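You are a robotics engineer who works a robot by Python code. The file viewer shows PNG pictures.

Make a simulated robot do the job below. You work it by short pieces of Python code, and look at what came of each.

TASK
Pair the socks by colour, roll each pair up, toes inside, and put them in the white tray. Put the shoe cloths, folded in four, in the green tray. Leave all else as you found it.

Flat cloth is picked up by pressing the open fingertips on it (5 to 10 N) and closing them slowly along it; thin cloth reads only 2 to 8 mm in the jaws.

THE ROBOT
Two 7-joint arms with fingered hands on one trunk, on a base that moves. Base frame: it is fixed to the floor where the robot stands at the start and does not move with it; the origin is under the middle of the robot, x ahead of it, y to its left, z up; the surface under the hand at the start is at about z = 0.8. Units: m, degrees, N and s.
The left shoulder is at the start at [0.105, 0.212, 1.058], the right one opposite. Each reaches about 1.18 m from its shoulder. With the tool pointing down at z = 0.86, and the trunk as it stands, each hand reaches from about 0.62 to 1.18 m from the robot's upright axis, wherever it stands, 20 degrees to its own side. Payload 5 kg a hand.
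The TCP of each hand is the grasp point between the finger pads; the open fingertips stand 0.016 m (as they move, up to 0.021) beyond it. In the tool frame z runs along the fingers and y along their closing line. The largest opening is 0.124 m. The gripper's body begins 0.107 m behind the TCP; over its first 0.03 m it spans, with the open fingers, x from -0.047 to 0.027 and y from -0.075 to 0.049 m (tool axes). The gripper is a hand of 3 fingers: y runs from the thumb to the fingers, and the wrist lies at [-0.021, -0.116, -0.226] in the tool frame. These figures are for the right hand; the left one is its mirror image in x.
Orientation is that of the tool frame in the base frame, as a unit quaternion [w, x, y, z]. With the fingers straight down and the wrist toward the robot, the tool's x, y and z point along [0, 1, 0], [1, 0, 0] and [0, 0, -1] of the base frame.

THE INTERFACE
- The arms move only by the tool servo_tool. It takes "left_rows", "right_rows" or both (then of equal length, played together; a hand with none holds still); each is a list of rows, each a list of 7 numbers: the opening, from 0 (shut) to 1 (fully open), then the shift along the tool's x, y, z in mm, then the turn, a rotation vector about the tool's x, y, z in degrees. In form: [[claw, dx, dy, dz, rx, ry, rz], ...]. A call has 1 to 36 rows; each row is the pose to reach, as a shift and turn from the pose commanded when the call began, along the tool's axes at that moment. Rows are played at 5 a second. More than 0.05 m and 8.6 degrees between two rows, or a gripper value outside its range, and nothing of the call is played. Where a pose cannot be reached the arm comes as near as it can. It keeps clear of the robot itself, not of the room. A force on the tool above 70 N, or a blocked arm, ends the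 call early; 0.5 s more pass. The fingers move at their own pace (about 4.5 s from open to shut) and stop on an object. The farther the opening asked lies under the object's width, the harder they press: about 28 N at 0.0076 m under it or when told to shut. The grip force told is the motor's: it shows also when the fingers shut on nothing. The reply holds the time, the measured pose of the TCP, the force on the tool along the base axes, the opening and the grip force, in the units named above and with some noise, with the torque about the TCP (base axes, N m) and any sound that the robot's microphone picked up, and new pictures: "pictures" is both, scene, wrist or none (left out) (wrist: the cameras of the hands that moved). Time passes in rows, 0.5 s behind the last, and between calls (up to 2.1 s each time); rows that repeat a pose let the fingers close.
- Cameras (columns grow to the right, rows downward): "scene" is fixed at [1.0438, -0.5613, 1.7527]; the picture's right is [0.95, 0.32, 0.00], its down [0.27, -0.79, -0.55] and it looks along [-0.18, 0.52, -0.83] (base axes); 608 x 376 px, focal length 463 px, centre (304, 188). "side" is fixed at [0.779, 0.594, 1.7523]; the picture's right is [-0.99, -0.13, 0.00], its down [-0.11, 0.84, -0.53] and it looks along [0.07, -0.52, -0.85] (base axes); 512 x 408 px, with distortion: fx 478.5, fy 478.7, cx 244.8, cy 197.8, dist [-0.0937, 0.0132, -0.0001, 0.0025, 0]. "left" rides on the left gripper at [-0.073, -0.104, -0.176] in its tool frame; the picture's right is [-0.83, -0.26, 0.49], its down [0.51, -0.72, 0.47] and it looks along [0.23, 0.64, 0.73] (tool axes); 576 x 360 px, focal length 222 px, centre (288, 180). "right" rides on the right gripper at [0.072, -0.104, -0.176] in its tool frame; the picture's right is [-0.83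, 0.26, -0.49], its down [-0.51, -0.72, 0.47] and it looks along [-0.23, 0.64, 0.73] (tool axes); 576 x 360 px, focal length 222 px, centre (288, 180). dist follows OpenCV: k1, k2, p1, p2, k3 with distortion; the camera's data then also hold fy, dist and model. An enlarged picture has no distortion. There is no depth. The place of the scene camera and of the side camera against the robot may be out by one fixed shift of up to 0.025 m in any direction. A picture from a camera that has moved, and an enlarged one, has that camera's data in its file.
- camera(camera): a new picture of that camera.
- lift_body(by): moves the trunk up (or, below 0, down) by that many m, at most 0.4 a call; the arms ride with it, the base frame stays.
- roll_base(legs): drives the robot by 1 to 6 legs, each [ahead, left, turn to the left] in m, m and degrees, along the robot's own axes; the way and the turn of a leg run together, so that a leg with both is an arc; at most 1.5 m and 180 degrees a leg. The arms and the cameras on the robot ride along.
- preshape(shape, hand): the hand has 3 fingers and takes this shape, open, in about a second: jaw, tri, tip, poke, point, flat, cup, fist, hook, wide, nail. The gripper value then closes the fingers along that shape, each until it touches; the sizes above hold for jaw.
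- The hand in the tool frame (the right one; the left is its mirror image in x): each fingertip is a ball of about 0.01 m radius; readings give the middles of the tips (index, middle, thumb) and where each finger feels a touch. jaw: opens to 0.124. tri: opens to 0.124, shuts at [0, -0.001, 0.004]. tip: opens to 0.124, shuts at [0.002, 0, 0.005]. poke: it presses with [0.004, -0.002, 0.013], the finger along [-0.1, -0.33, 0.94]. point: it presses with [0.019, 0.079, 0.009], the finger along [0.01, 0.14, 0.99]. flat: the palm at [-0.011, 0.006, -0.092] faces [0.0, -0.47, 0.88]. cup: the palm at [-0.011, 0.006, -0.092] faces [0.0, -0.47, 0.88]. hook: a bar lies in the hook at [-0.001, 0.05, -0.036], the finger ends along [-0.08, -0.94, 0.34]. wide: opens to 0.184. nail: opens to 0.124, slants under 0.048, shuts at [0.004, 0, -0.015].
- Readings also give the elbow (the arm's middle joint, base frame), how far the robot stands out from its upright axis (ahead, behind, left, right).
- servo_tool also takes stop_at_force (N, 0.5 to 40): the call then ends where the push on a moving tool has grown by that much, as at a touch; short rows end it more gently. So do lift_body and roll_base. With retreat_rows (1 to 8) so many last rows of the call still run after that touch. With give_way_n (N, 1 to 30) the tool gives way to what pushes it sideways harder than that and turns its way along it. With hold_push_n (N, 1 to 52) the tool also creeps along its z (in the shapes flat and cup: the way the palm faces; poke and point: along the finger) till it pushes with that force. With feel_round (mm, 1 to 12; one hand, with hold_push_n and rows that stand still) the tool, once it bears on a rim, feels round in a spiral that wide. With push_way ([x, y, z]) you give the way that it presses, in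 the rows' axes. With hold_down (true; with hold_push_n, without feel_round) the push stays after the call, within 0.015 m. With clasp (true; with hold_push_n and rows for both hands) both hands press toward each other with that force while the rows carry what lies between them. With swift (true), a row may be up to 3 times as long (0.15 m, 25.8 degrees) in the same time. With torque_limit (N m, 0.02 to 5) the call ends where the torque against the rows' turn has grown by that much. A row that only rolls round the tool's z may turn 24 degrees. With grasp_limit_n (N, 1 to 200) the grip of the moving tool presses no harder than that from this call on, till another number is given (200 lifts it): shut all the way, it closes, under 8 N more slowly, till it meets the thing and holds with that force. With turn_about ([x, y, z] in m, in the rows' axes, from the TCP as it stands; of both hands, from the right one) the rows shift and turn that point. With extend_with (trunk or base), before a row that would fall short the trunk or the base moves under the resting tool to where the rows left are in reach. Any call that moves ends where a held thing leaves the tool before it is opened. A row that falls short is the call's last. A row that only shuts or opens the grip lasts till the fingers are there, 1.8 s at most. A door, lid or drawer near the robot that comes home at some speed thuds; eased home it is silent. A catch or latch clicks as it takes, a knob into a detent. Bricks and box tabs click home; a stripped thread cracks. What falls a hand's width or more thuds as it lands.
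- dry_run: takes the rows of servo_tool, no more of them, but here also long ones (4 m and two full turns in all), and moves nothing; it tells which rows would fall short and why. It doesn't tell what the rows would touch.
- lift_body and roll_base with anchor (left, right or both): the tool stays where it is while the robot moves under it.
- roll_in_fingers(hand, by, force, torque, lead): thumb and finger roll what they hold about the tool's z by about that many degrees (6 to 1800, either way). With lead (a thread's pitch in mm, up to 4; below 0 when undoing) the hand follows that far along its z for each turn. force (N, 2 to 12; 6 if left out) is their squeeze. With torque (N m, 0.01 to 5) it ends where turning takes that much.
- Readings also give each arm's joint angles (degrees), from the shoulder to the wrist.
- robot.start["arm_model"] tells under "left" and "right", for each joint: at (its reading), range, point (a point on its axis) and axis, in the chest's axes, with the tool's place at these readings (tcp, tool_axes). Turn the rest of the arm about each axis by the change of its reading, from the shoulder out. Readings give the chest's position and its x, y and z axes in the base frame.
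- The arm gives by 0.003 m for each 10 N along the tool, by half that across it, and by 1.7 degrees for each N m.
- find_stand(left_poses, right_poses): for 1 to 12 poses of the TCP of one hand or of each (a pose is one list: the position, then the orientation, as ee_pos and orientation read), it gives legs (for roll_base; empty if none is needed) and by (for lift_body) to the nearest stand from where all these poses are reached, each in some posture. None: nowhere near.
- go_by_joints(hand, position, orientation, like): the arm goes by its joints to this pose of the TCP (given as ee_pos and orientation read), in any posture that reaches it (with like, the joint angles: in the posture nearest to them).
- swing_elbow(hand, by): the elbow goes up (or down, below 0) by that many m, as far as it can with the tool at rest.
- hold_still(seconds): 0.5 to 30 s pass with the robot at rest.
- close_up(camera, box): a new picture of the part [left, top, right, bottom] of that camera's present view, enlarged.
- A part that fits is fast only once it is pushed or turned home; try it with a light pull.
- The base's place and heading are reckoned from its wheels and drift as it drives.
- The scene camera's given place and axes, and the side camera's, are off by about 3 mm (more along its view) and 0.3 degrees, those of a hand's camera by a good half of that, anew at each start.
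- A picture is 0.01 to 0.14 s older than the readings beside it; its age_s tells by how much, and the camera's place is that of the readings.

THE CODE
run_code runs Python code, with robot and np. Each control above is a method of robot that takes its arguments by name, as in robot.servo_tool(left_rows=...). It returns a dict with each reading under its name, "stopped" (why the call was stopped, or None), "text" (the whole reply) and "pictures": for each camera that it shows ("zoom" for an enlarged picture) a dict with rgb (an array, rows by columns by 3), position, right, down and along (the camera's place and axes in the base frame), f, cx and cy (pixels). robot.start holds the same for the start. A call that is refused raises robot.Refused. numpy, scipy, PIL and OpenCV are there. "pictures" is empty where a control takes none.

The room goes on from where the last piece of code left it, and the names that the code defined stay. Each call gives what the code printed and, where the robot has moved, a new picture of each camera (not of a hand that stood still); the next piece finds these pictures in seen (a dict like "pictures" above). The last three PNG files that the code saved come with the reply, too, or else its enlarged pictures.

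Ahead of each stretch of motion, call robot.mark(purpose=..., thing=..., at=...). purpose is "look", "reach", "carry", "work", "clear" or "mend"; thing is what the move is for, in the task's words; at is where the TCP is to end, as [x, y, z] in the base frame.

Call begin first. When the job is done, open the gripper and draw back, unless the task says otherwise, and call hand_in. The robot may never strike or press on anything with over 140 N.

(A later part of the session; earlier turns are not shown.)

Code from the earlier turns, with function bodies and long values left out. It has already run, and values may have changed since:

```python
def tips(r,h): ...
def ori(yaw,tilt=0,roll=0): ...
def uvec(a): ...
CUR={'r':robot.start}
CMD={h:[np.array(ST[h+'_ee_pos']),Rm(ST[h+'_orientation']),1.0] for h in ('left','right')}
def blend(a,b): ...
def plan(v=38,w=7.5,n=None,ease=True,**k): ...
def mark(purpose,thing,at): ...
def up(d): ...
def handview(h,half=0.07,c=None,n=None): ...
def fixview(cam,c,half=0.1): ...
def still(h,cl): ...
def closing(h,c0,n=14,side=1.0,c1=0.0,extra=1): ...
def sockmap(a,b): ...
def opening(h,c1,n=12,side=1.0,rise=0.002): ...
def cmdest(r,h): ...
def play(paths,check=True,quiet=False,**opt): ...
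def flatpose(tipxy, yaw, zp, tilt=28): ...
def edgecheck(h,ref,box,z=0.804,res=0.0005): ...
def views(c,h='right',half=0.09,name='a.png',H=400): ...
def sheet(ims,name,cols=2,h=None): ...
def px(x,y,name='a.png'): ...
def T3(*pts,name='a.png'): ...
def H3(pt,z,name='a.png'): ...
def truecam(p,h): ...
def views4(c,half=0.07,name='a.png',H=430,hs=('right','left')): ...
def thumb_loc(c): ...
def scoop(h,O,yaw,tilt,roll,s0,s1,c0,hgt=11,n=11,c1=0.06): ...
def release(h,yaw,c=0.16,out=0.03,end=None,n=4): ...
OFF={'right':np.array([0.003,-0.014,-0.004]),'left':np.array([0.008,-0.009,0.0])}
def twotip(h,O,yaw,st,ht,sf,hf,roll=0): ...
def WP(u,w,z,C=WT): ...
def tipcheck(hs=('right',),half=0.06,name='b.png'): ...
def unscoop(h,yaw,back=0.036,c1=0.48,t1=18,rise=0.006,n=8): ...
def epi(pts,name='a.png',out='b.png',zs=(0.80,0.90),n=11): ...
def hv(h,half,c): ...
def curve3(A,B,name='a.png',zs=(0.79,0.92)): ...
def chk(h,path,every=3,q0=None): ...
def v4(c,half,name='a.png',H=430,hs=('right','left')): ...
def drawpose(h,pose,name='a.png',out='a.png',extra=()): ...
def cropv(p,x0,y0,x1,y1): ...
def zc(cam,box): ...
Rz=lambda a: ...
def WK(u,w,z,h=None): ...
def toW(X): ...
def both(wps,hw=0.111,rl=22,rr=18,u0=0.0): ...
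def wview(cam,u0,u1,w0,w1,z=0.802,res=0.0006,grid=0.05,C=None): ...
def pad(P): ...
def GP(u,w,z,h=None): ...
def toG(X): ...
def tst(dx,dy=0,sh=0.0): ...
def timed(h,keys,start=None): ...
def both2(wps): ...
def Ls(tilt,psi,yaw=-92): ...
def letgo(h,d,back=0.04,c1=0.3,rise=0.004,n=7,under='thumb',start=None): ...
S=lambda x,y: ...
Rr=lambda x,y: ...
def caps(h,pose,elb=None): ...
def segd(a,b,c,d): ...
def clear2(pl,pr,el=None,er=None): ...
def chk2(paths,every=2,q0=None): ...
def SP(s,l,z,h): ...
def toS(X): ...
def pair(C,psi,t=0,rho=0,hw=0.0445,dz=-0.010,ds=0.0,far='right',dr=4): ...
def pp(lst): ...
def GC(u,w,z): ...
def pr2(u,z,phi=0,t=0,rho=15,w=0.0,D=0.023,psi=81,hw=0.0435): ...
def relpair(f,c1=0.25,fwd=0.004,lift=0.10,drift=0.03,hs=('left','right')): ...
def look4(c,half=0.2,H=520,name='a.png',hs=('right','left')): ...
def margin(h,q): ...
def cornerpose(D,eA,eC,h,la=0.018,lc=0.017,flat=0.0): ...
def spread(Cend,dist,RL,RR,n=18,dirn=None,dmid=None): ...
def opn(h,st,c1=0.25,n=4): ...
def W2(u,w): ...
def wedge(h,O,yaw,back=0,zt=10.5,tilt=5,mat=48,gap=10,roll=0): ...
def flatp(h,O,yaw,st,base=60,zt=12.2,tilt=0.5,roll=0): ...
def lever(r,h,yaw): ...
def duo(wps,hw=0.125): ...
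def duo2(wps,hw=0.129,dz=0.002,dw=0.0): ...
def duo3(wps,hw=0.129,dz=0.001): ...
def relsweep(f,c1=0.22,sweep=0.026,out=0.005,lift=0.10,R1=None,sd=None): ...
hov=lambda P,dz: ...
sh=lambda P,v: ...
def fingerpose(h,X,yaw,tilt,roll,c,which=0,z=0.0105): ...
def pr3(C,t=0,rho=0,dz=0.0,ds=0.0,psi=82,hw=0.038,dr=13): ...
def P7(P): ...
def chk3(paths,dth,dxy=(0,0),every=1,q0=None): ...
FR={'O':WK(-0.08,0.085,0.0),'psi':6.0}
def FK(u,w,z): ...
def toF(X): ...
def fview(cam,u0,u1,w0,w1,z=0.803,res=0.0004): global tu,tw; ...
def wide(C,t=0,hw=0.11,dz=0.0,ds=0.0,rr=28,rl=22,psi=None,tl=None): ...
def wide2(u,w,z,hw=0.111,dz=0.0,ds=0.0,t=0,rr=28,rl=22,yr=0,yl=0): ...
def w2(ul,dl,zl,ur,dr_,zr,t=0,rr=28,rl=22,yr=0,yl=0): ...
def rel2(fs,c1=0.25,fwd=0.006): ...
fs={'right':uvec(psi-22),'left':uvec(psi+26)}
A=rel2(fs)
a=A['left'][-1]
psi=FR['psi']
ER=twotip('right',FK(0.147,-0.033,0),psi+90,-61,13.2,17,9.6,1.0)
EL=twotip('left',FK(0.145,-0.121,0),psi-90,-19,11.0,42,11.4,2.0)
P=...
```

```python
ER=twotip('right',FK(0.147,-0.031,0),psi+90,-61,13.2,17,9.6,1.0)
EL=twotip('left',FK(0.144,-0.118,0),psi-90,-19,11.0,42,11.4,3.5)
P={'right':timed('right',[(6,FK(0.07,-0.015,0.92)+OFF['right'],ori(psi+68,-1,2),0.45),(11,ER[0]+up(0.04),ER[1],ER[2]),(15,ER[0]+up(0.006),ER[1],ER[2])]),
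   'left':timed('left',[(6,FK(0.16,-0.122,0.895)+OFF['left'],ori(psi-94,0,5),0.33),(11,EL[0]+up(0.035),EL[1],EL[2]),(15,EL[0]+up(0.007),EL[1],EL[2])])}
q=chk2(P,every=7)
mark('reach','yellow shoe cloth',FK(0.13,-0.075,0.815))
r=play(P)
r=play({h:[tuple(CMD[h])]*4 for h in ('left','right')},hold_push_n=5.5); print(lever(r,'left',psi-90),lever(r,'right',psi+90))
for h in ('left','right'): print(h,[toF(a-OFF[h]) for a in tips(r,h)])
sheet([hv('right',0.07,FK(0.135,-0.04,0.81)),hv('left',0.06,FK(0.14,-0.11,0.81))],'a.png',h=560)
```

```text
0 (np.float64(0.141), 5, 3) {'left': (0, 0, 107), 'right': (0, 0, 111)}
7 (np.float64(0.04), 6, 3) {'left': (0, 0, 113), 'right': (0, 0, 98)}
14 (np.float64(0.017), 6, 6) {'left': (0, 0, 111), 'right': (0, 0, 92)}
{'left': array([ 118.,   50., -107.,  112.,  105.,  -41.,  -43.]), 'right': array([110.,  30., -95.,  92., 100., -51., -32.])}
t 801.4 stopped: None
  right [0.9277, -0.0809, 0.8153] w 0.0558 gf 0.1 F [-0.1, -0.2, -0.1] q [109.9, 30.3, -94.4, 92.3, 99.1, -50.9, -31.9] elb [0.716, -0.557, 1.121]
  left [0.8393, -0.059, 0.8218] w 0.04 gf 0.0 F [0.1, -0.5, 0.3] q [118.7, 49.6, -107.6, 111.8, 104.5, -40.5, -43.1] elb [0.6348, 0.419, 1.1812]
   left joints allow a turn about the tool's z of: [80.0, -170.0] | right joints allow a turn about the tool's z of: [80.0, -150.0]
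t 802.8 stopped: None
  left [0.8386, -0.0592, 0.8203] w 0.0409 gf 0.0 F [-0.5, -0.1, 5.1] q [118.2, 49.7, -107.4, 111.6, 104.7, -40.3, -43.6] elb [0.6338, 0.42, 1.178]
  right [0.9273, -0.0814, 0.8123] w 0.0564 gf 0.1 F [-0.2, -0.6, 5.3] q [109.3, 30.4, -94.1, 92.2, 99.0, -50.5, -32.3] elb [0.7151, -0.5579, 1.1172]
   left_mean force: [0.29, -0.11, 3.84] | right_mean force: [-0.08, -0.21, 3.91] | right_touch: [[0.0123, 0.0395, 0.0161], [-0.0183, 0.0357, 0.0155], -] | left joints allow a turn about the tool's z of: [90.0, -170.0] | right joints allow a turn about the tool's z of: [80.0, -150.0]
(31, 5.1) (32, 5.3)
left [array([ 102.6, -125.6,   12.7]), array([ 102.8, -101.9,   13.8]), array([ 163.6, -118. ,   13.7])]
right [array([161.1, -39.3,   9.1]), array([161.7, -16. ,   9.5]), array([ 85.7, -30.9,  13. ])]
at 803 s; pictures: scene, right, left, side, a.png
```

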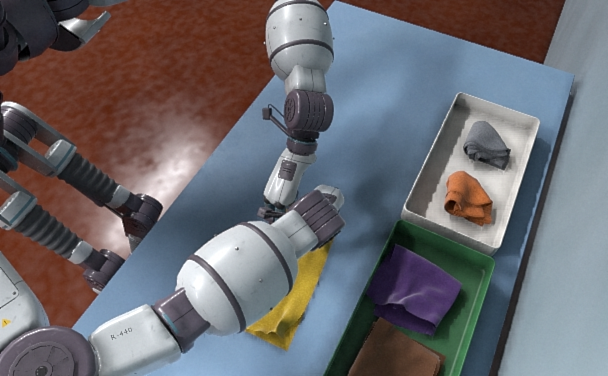

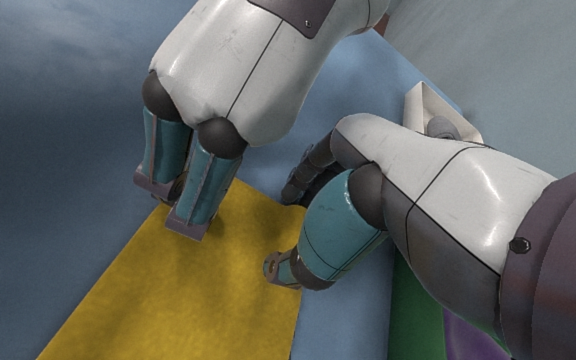

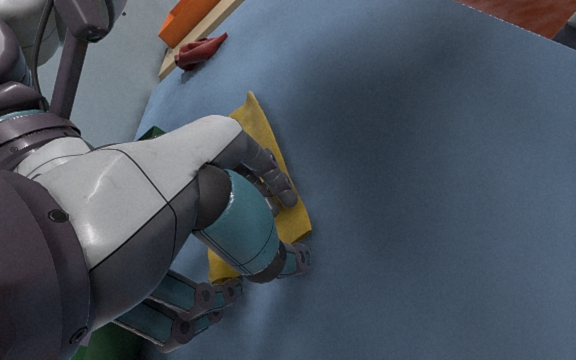

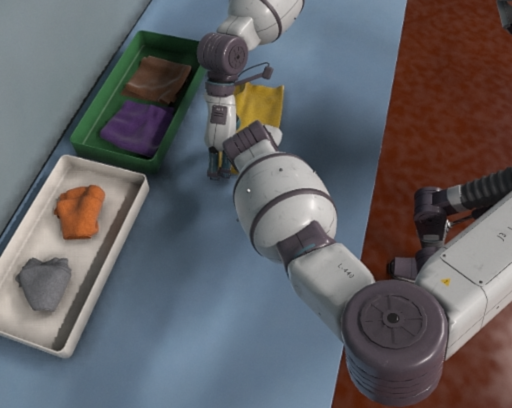

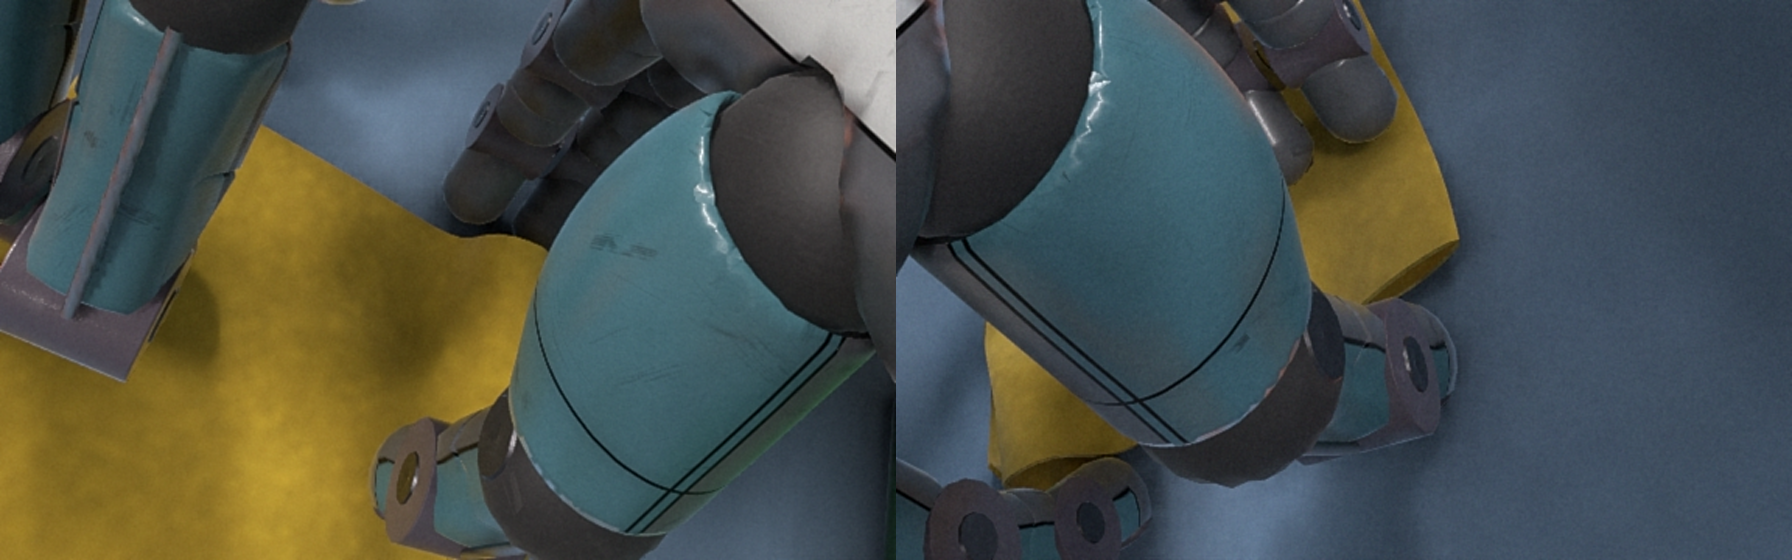

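```python
look4(FK(0.06,-0.07,0.81),0.2)
```

```text
at 803 s; pictures: a.png
```

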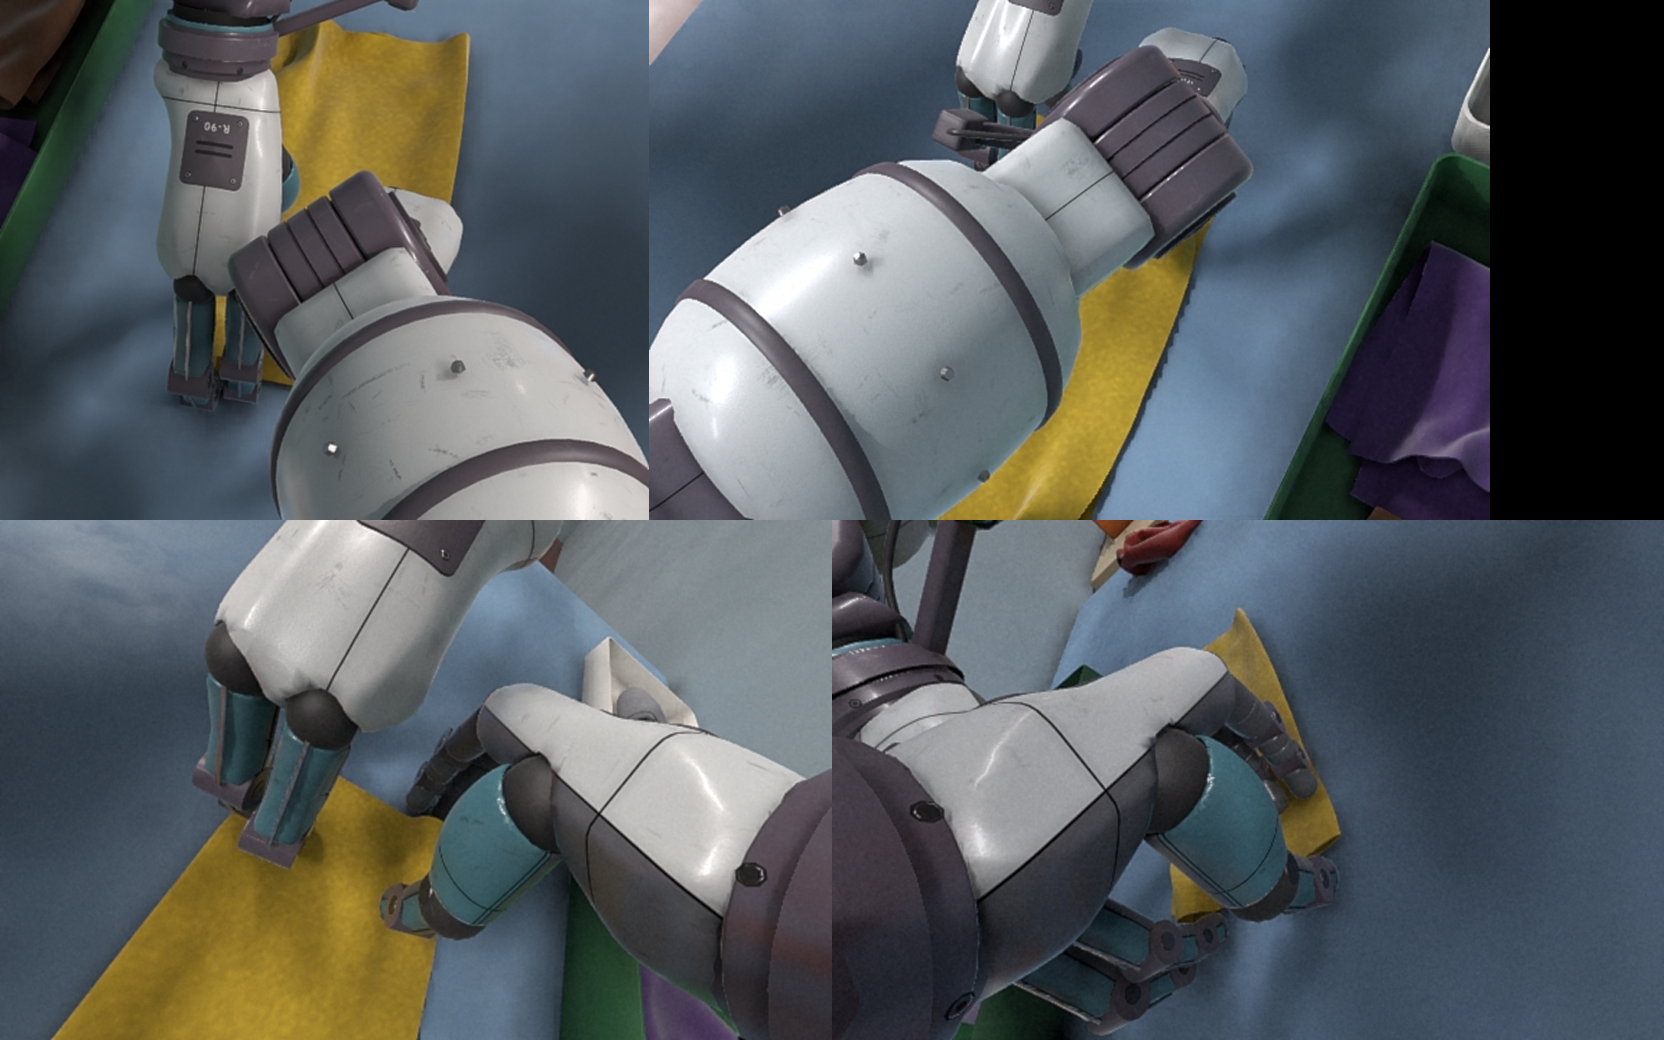

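```python
import linecache
ks=[k for k in linecache.cache if not k.startswith('/') ]
print(len(ks), ks[:3], ks[-3:])
cells={}
for k in ks:
    try: cells[k]=''.join(linecache.cache[k][2])
    except Exception as e: pass
names=list(cells)
idx=[i for i,k in enumerate(names) if 'relpair(' in cells[k] or "side=1" in cells[k]]
print(idx)
for k in names[-7:-3]:
    print('-----',k); print(cells[k][:2500])
```

```text
359 ['code0', 'code1', 'code2'] ['code356', 'code357', 'code358']
[19, 22, 175, 207, 296, 319, 358]
----- code352
sheet([hv('right',0.07,FK(0.13,-0.03,0.81)),hv('left',0.06,FK(0.14,-0.11,0.81)),fixview('scene',FK(0.135,-0.06,0.81),0.07)],'a.png',h=560)
----- code353
for nm,pt,z in [('R edge',(200,277),0.804),('R edge',(400,240),0.804),('R bot corner',(560,235),0.803),('L mouth',(1430,222),0.806),('L edge',(1350,330),0.804),('L edge',(1240,440),0.804),('L loop',(1300,70),0.806)]:
    print(nm,toF(H3(pt,z)))
psi=FR['psi']
ER=twotip('right',FK(0.147,-0.033,0),psi+90,-61,13.2,17,9.6,1.0)
EL=twotip('left',FK(0.145,-0.121,0),psi-90,-19,11.0,42,11.4,2.0)
P={'right':timed('right',[(6,FK(0.07,-0.015,0.92)+OFF['right'],ori(psi+68,-1,2),0.45),(11,ER[0]+up(0.04),ER[1],ER[2]),(15,ER[0]+up(0.006),ER[1],ER[2])]),
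   'left':timed('left',[(6,FK(0.16,-0.122,0.895)+OFF['left'],ori(psi-94,0,4),0.33),(11,EL[0]+up(0.035),EL[1],EL[2]),(15,EL[0]+up(0.008),EL[1],EL[2])])}
q=chk2(P,every=2)
----- code354
ER=twotip('right',FK(0.147,-0.031,0),psi+90,-61,13.2,17,9.6,1.0)
EL=twotip('left',FK(0.144,-0.118,0),psi-90,-19,11.0,42,11.4,3.5)
P={'right':timed('right',[(6,FK(0.07,-0.015,0.92)+OFF['right'],ori(psi+68,-1,2),0.45),(11,ER[0]+up(0.04),ER[1],ER[2]),(15,ER[0]+up(0.006),ER[1],ER[2])]),
   'left':timed('left',[(6,FK(0.16,-0.122,0.895)+OFF['left'],ori(psi-94,0,5),0.33),(11,EL[0]+up(0.035),EL[1],EL[2]),(15,EL[0]+up(0.007),EL[1],EL[2])])}
q=chk2(P,every=7)
mark('reach','yellow shoe cloth',FK(0.13,-0.075,0.815))
r=play(P)
r=play({h:[tuple(CMD[h])]*4 for h in ('left','right')},hold_push_n=5.5); print(lever(r,'left',psi-90),lever(r,'right',psi+90))
for h in ('left','right'): print(h,[toF(a-OFF[h]) for a in tips(r,h)])
sheet([hv('right',0.07,FK(0.135,-0.04,0.81)),hv('left',0.06,FK(0.14,-0.11,0.81))],'a.png',h=560)
----- code355
import inspect, datetime
print(datetime.datetime.utcnow())
for n in ['save','shot','zoom','fixview','hv','v4','look4','sheet','T3','H3','wview','fview','FK','toF','drawpose','tipcheck','ori','uvec','up','hov','tips','ik','chk2','chk3','timed','plan','play','go','mark','closing','twotip','flatp','fingerpose','lever','duo','duo2','duo3','pair','pp','pr2','pr3','wide','wide2','w2','relpair','rel2','relsweep','spread','cornerpose','P7','brief','upd','GC','toG']:
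    f=globals().get(n)
    try:
        print(n, inspect.signature(f), '|', (f.__doc__ or '').strip()[:200])
    except Exception as e:
        print(n,'ERR',e)
print(ER); print(EL); print(CMD); print(CUR.keys() if hasattr(CUR,'keys') else CUR)
try:
    print(inspect.getsource(closing))
except Exception as e: print('nosrc',e)
at 803 s; pictures: none, as the robot has not moved
```

```python
psi=FR['psi']
Rr=ori(psi+90,-1.9,1.0); Rl=ori(psi-90,1.1,3.5)
rr=[(p,Rr,c) for p,R,c in closing('right',ER[2],n=14,side=-1)]
rl=[(p,Rl,c) for p,R,c in closing('left',EL[2],n=14,side=1)]
P={'right':rr,'left':rl}
q=chk2(P,every=4)
mark('work','yellow shoe cloth',(rr[-1][0]+rl[-1][0])/2)
r=play(P,hold_push_n=5.5)
for h in ('left','right'): print(h,[toF(a-OFF[h]) for a in tips(r,h)])
sheet([hv('right',0.08,FK(0.11,-0.05,0.81)),hv('left',0.07,FK(0.12,-0.10,0.81)),fixview('side',FK(0.11,-0.06,0.81),0.09),fixview('scene',FK(0.05,-0.06,0.81),0.13)],'a.png',h=540)
```

```text
0 (np.float64(0.017), 6, 6) {'left': (0, 0, 111), 'right': (0, 0, 92)}
4 (np.float64(0.017), 6, 6) {'left': (0, 0, 111), 'right': (0, 0, 92)}
8 (np.float64(0.017), 6, 6) {'left': (0, 0, 111), 'right': (0, 0, 92)}
12 (np.float64(0.017), 6, 6) {'left': (0, 0, 111), 'right': (0, 0, 93)}
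14 (np.float64(0.017), 6, 6) {'left': (0, 0, 111), 'right': (0, 0, 93)}
{'left': array([ 118.,   48., -107.,  111.,  104.,  -39.,  -42.]), 'right': array([109.,  33., -94.,  93., 100., -51., -35.])}
t 806.3 stopped: None
  right [0.9252, -0.1063, 0.8107] w 0.0081 gf 28.0 F [-3.3, 0.7, 6.8] q [108.3, 33.2, -93.0, 93.2, 100.0, -51.0, -34.6] elb [0.7021, -0.579, 1.1122]
  left [0.8377, -0.077, 0.8184] w 0.0043 gf 28.5 F [1.7, -1.0, 5.6] q [117.6, 48.2, -107.0, 111.5, 103.6, -39.3, -41.8] elb [0.6429, 0.4111, 1.175]
   left_mean force: [0.66, -0.14, 6.1] | left_touch: [[-0.0125, 0.0086, 0.0141], -, -] | right_mean force: [-0.83, 1.71, 6.63] | right_touch: [[0.0123, 0.0141, 0.0162], -, -] | left joints allow a turn about the tool's z of: [100.0, -170.0] | right joints allow a turn about the tool's z of: [90.0, -150.0]
left [array([ 105.8, -126.4,   11.5]), array([ 107.4, -103. ,   13.1]), array([ 118.9, -117. ,   14.7])]
right [array([112.2, -40.4,   9.3]), array([109.3, -16. ,   9.7]), array([ 94.8, -32.6,  14.2])]
at 806 s; pictures: scene, right, left, side, a.png
```

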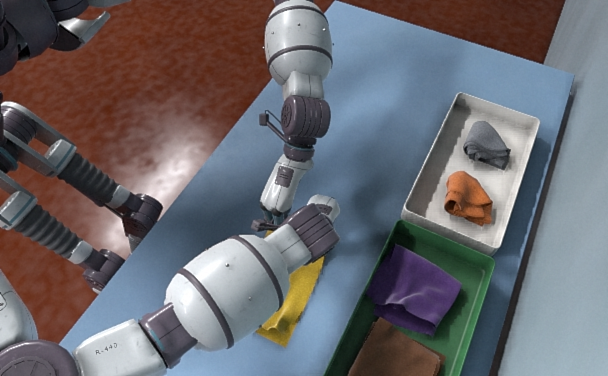

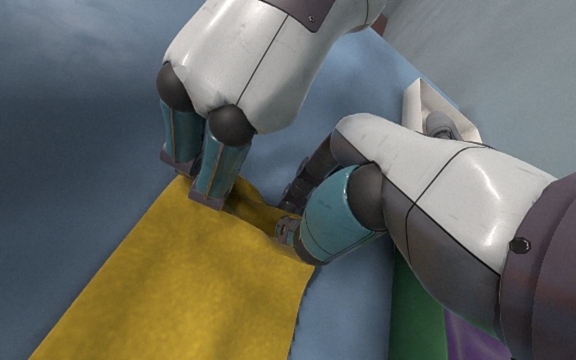

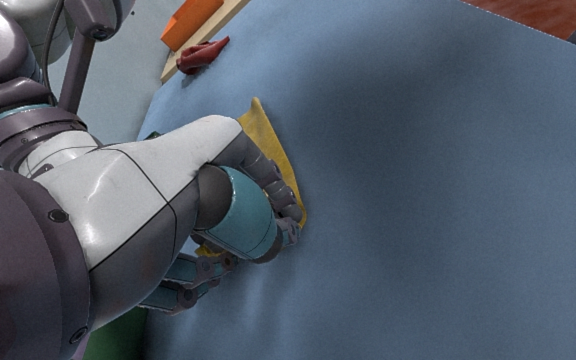

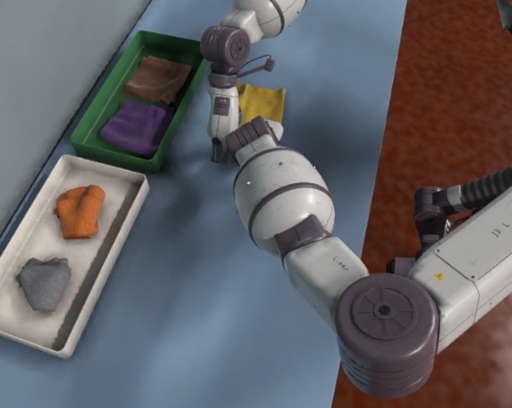

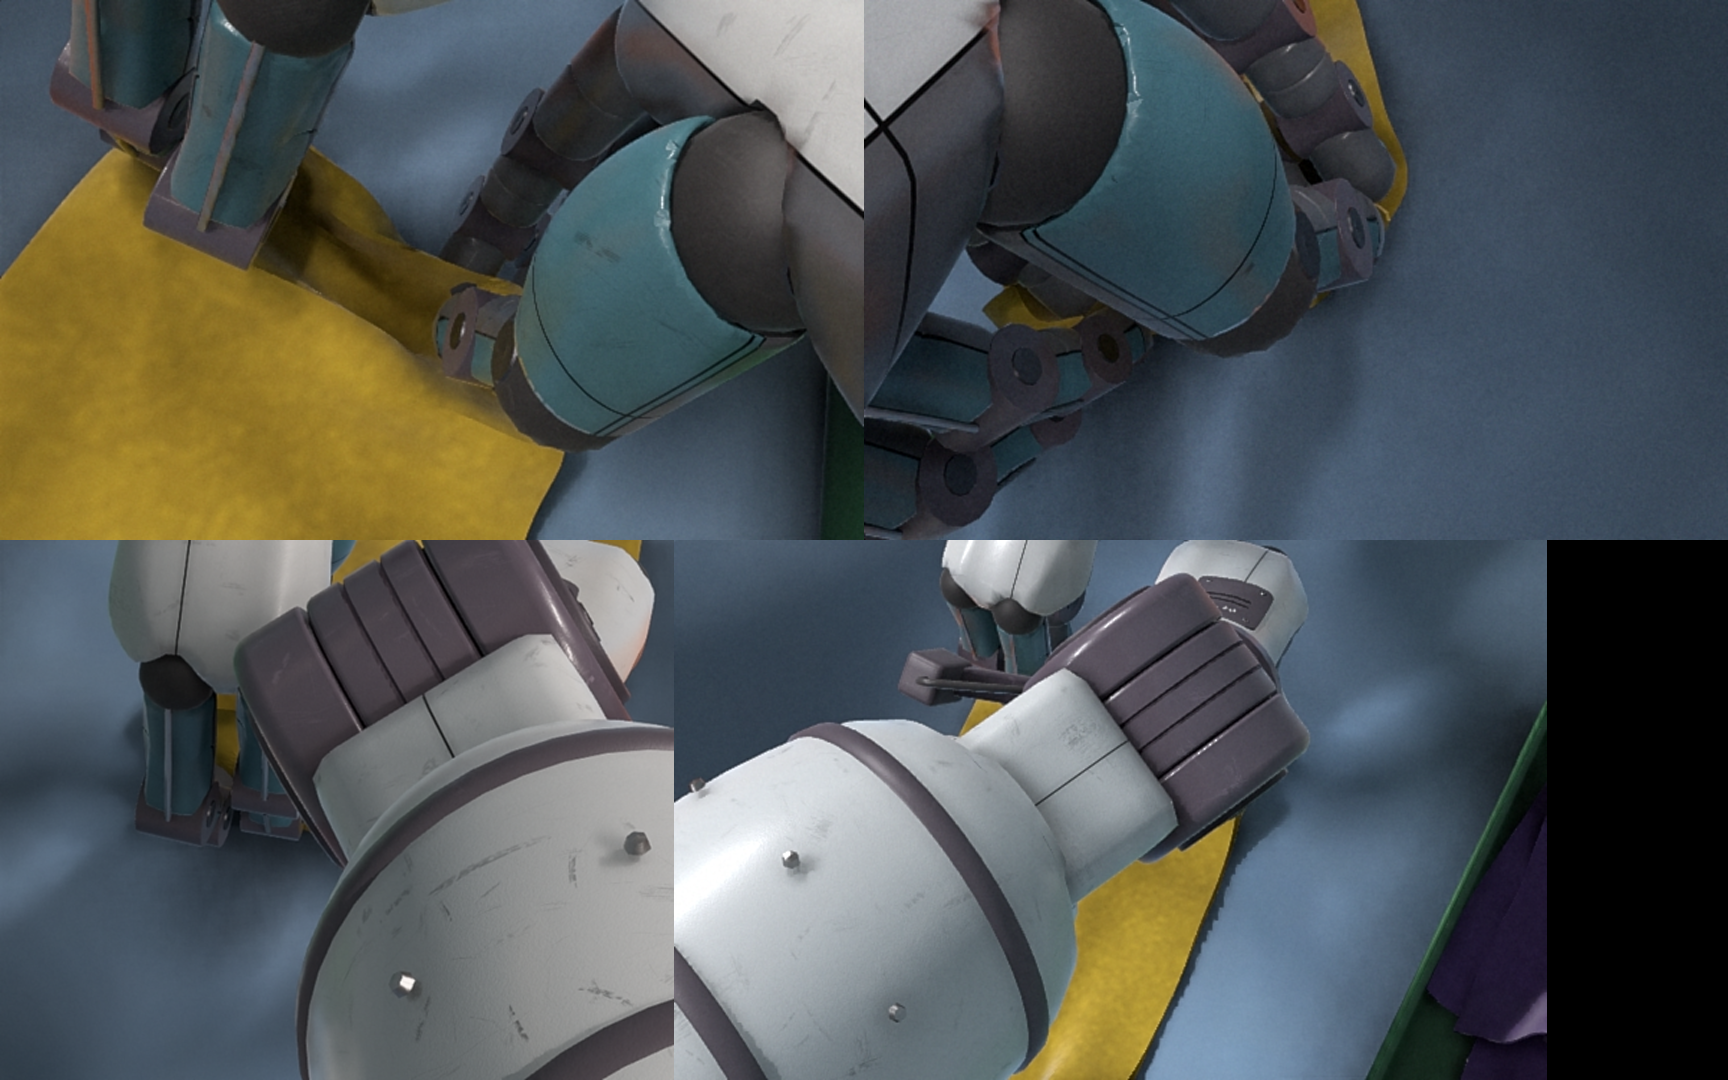

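```python
for h in ('left','right'):
    CMD[h][0]=np.array(CUR['r'][h+'_ee_pos']); print(h,toF(CMD[h][0]-OFF[h]))
pl=CMD['left'][0]; pr_=CMD['right'][0]
fu=uvec(psi+90); fw=uvec(psi)
P=plan(n=8,left=[(pl+up(0.018)-fu*0.003,CMD['left'][1],0),(FK(0.092,-0.114,0.888)+OFF['left'],ori(psi-90,0,6),0)],
       right=[(pr_+up(0.02)-fu*0.002,CMD['right'][1],0),(FK(0.084,-0.032,0.888)+OFF['right'],ori(psi+90,0,4),0)])
chk2(P,every=3)
mark('carry','yellow shoe cloth',FK(0.088,-0.073,0.888))
r=play(P)
sheet([hv('right',0.1,FK(0.07,-0.06,0.85)),hv('left',0.1,FK(0.07,-0.08,0.85)),fixview('side',FK(0.08,-0.06,0.85),0.1),fixview('scene',FK(0.0,-0.06,0.83),0.14)],'a.png',h=540)
```

```text
left [ 114.8 -118.2   15.4]
right [ 99.9 -31.9  13.7]
0 (np.float64(0.016), 6, 6) {'left': (0, 0, 111), 'right': (0, 0, 93)}
3 (np.float64(0.019), 6, 6) {'left': (0, 0, 113), 'right': (0, 0, 94)}
6 (np.float64(0.023), 6, 6) {'left': (0, 0, 114), 'right': (0, 0, 94)}
7 (np.float64(0.023), 6, 6) {'left': (0, 0, 114), 'right': (0, 0, 94)}
{'left': array([ 124.,   47., -105.,  115.,  103.,  -42.,  -35.]), 'right': array([112.,  36., -89.,  95., 107., -56., -35.])}
t 808.4 stopped: None
  left [0.841, -0.0995, 0.8878] w 0.0 gf 28.3 F [-0.3, -0.1, 0.3] q [123.8, 47.0, -105.3, 114.8, 101.8, -42.1, -34.4] elb [0.6511, 0.403, 1.2122]
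  right [0.9253, -0.1227, 0.882] w 0.0047 gf 28.1 F [-0.2, -0.2, -0.2] q [111.4, 35.8, -89.0, 94.5, 106.7, -56.5, -35.3] elb [0.696, -0.5977, 1.137]
   left joints allow a turn about the tool's z of: [100.0, -170.0] | right joints allow a turn about the tool's z of: [80.0, -150.0]
at 808 s; pictures: scene, right, left, side, a.png
```

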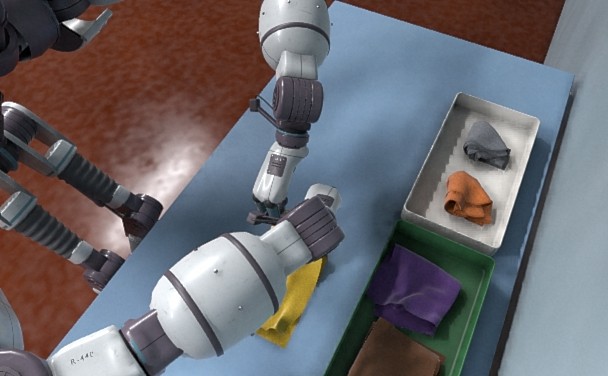

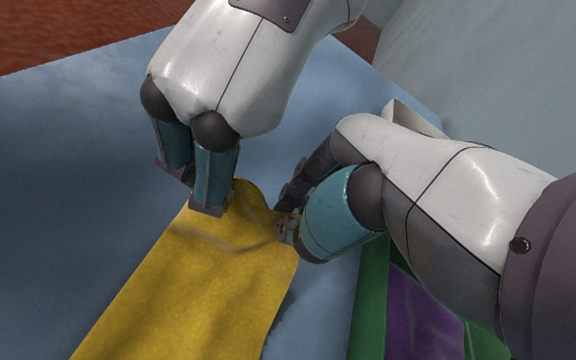

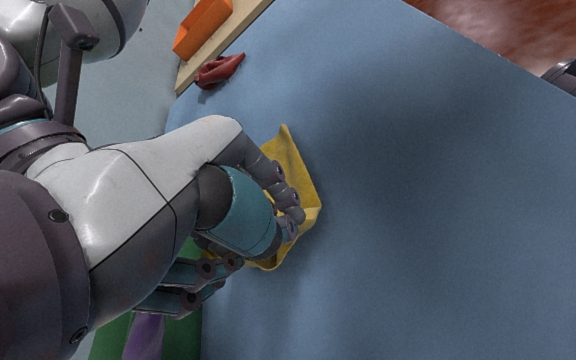

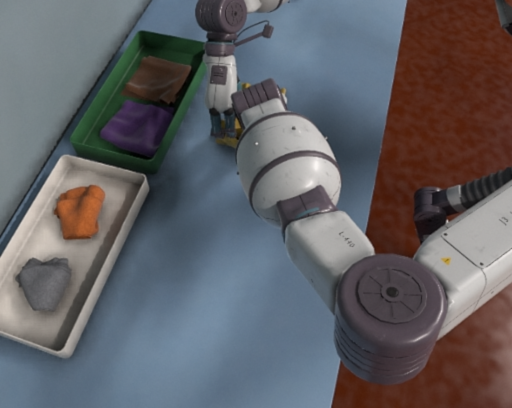

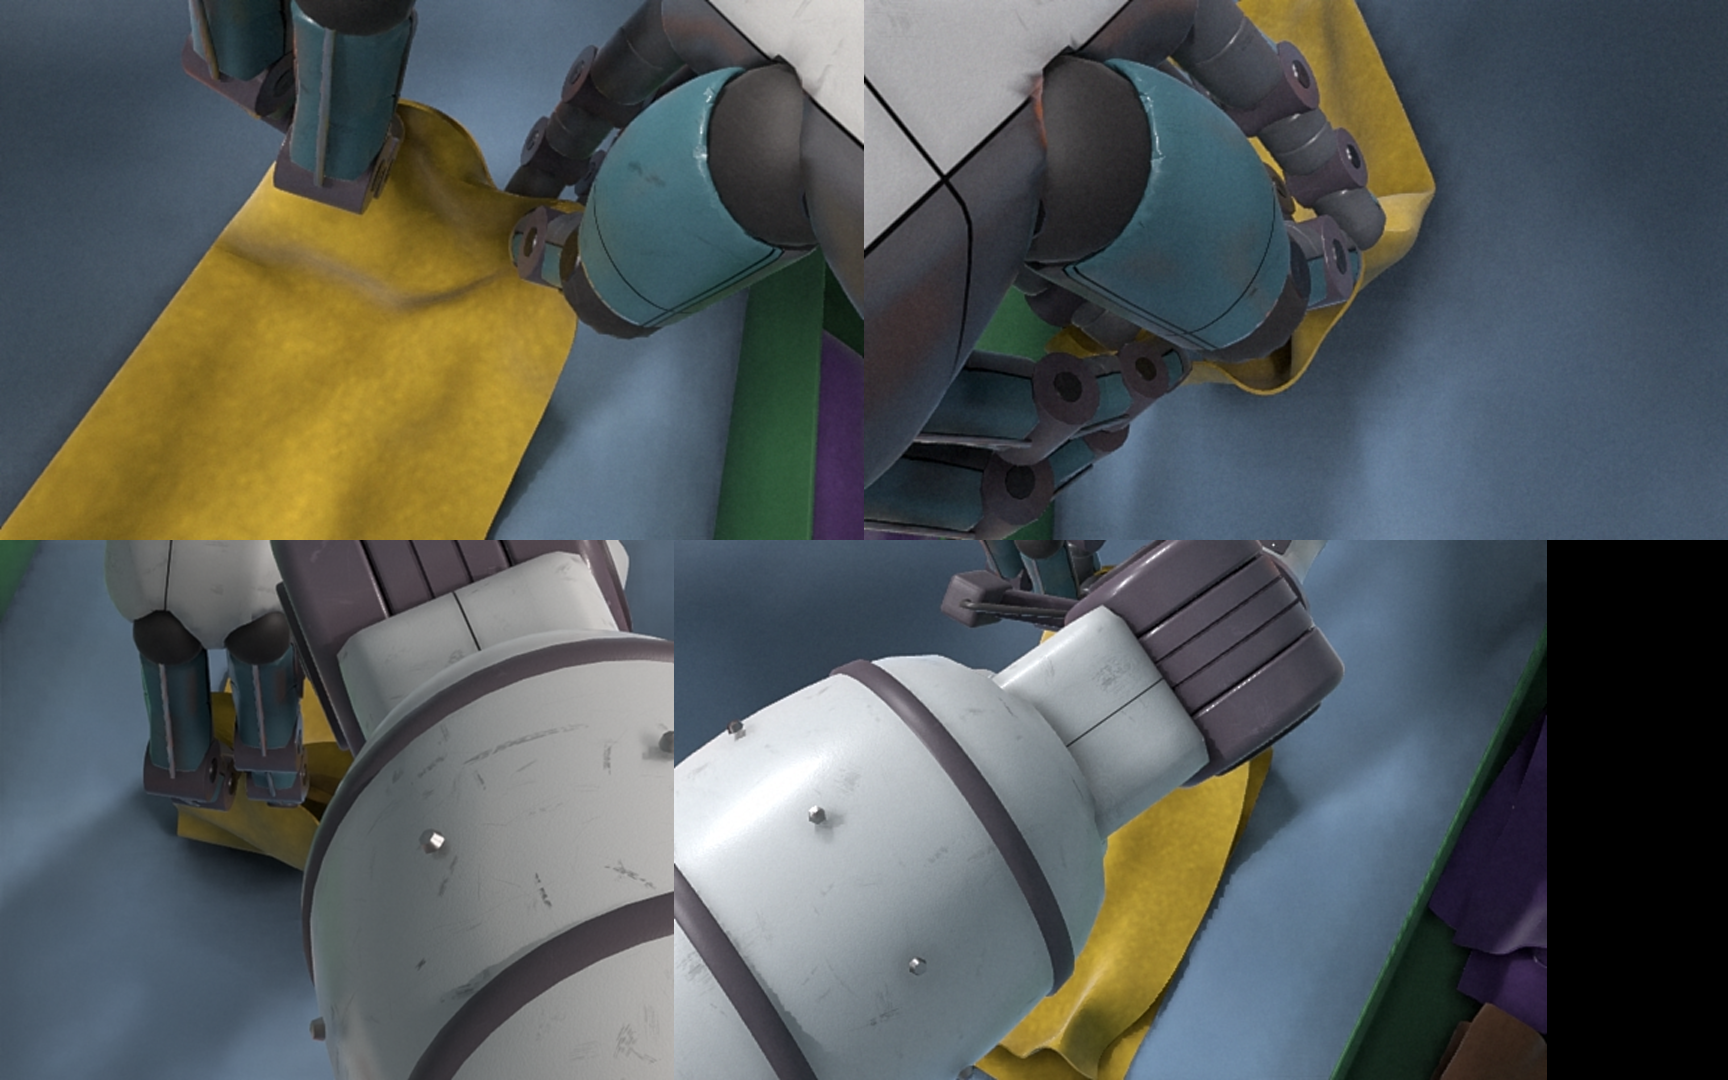

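```python
sheet([hv('right',0.06,FK(0.10,-0.05,0.85)),hv('left',0.06,FK(0.11,-0.07,0.85)),fixview('side',FK(0.11,-0.03,0.84),0.055),fixview('scene',FK(0.03,-0.02,0.83),0.08)],'a.png',h=560)
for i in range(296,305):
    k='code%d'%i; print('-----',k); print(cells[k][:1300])
```

```text
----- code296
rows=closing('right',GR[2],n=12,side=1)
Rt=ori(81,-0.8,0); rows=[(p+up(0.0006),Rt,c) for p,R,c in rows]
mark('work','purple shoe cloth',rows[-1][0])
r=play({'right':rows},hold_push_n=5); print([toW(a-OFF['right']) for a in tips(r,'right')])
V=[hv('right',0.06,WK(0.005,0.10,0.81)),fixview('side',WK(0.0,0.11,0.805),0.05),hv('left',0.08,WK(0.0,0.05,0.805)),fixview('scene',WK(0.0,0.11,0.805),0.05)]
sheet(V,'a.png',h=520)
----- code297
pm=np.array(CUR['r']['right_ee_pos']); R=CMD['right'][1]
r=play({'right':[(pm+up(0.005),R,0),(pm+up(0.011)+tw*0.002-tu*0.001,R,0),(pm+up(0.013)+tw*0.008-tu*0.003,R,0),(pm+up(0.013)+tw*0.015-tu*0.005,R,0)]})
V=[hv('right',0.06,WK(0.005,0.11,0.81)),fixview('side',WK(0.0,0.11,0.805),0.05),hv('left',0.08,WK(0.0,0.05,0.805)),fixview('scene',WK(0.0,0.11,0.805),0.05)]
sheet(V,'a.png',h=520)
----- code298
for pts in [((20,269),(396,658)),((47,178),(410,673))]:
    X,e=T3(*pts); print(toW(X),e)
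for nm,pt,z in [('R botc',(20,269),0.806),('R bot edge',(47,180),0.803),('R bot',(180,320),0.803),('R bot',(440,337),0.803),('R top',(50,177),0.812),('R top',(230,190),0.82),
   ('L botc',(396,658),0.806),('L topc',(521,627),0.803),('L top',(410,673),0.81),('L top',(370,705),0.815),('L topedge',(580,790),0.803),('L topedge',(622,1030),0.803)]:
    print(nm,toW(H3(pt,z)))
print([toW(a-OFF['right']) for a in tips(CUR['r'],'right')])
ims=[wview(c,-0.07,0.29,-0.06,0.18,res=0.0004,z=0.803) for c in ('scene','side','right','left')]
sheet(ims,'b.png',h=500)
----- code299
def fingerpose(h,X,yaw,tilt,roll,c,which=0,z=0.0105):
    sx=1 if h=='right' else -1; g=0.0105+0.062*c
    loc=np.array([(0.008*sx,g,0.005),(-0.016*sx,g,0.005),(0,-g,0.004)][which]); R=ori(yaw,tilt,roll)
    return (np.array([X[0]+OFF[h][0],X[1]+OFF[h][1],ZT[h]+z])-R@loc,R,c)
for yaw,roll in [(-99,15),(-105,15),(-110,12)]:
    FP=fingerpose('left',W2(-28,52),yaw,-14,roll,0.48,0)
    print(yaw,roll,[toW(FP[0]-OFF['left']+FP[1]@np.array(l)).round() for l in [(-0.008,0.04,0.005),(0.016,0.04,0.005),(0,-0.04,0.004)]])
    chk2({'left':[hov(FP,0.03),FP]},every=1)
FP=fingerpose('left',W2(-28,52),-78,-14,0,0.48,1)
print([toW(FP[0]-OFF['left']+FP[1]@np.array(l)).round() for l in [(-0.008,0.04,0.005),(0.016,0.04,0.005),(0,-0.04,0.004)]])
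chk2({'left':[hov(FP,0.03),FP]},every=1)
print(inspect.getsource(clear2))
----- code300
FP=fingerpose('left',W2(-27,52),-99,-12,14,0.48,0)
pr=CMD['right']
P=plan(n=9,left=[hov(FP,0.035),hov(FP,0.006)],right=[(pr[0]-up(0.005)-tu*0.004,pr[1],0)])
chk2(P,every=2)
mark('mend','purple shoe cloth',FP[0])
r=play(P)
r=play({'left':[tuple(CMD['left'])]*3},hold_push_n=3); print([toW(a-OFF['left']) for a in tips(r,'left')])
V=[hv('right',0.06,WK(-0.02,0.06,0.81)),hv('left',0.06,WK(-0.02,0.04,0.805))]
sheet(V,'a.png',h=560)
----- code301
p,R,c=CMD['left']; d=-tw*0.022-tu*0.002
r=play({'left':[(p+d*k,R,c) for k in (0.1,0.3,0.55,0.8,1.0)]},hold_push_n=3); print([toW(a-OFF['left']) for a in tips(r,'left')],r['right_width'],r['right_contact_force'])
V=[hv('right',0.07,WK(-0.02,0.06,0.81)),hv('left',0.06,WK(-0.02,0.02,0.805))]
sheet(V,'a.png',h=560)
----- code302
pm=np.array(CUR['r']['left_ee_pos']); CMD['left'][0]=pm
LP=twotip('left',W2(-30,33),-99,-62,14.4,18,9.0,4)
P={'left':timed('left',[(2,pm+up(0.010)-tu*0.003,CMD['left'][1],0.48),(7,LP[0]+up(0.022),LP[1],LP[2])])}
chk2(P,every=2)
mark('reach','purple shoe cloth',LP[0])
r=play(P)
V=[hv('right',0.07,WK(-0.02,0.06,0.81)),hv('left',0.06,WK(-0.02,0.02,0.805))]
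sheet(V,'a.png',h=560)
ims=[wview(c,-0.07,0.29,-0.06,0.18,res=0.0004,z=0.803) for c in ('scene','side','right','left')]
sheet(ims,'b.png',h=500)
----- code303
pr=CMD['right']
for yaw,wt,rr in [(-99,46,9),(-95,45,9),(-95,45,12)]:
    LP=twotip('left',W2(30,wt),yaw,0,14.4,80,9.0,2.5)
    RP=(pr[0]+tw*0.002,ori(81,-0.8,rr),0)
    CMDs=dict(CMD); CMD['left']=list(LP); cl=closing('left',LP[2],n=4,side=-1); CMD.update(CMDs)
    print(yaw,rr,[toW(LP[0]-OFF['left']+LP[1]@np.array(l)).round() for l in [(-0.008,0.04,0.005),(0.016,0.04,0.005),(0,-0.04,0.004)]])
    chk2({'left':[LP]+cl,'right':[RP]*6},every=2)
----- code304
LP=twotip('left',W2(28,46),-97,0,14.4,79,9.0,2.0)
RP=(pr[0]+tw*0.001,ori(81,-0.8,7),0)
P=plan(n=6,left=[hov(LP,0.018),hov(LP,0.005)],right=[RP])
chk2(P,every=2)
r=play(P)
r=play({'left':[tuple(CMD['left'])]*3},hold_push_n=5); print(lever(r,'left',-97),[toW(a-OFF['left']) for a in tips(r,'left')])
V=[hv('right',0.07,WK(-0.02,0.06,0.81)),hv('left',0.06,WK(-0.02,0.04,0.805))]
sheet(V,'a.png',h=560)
at 808 s; pictures: a.png
```

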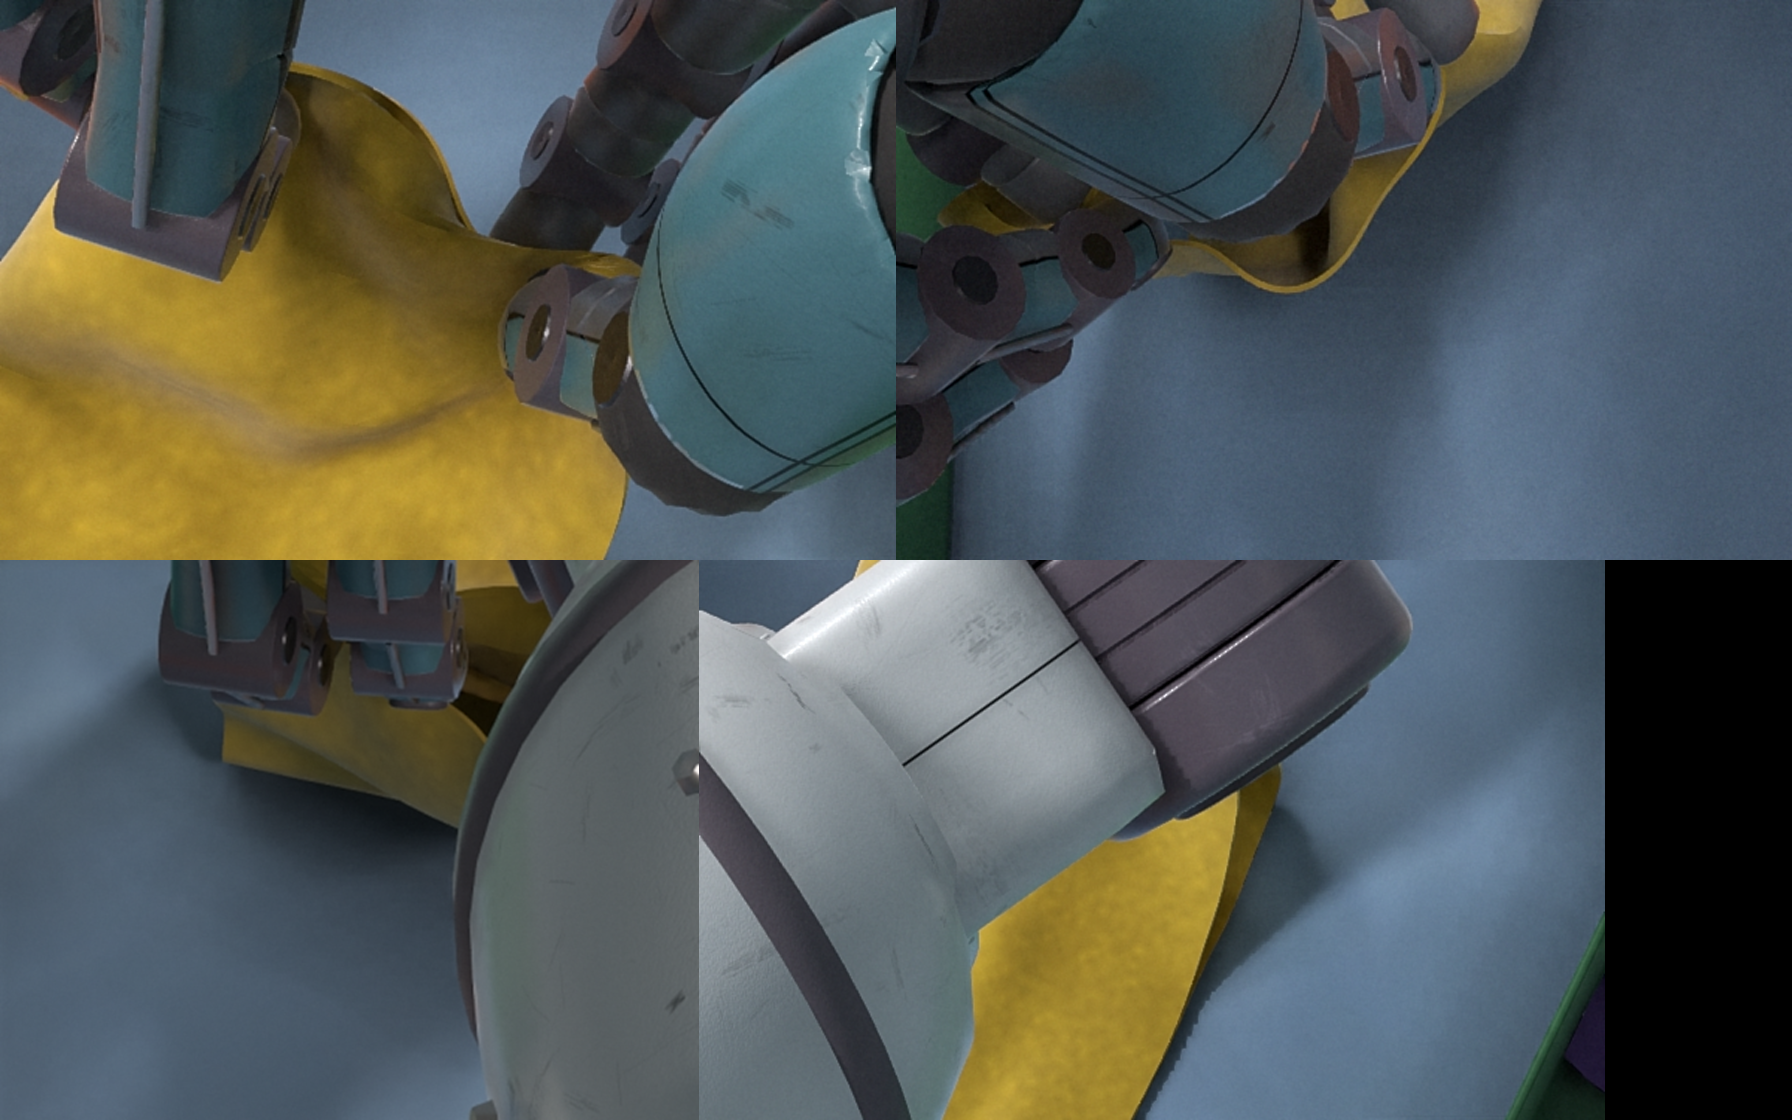

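```python
for nm,pts in [('corner',((223,760),(1280,770))),('corner2',((223,705),(1280,770))),('corner3',((223,760),(940,220))),('corner4',((1280,770),(940,220))),('c5',((223,705),(940,220))),('bulge',((420,120),(1290,290)))]:
    X,e=T3(*pts); print(nm,toF(X),e)
for h in ('left','right'): print(h,[toF(a-OFF[h]) for a in tips(CUR['r'],h)])
for z in (0.803,0.83,0.85,0.87): print(z,toF(H3((223,760),z)),toF(H3((1280,770),z)),toF(H3((400,800),z)),toF(H3((1325,880),0.8)))
c=FK(0.11,-0.015,0.87)
sheet([hv('right',0.035,FK(0.10,-0.06,0.885)),hv('left',0.04,FK(0.11,-0.02,0.875)),fixview('side',FK(0.12,-0.03,0.85),0.035),hv('left',0.05,FK(0.11,-0.10,0.86))],'b.png',h=560)
```

```text
corner [72.5  4.9 10.8] [0.0008 0.0008]
corner2 [67.1  5.9 22.1] [0.0004 0.0004]
corner3 [98.7 -8.9 88.5] [0.0265 0.0265]
corner4 [49.9 18.2 76.3] [0.0095 0.0095]
c5 [92.6 -6.3 89.2] [0.0212 0.0212]
bulge [116.6 -72.6  73.2] [0.0005 0.0005]
left [array([  86.5, -123.2,   80.9]), array([ 85.9, -97.6,  82.9]), array([  94.7, -112.4,   85.1])]
right [array([ 96.6, -41. ,  80.3]), array([ 91.5, -16.4,  81. ]), array([ 79. , -32.7,  84.8])]
0.803 [66.8  7.4  3. ] [75.9  3.   3. ] [ 70.2 -31.3   3. ] [48.8 27.1  0. ]
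0.83 [87.3  1.4 30. ] [63.4  6.5 30. ] [ 90.6 -36.1  30. ] [48.8 27.1  0. ]
0.85 [102.6  -3.   50. ] [54.1  9.1 50. ] [105.8 -39.8  50. ] [48.8 27.1  0. ]
0.87 [117.8  -7.4  70. ] [44.8 11.7 70. ] [121.  -43.3  70. ] [48.8 27.1  0. ]
at 808 s; pictures: b.png
```

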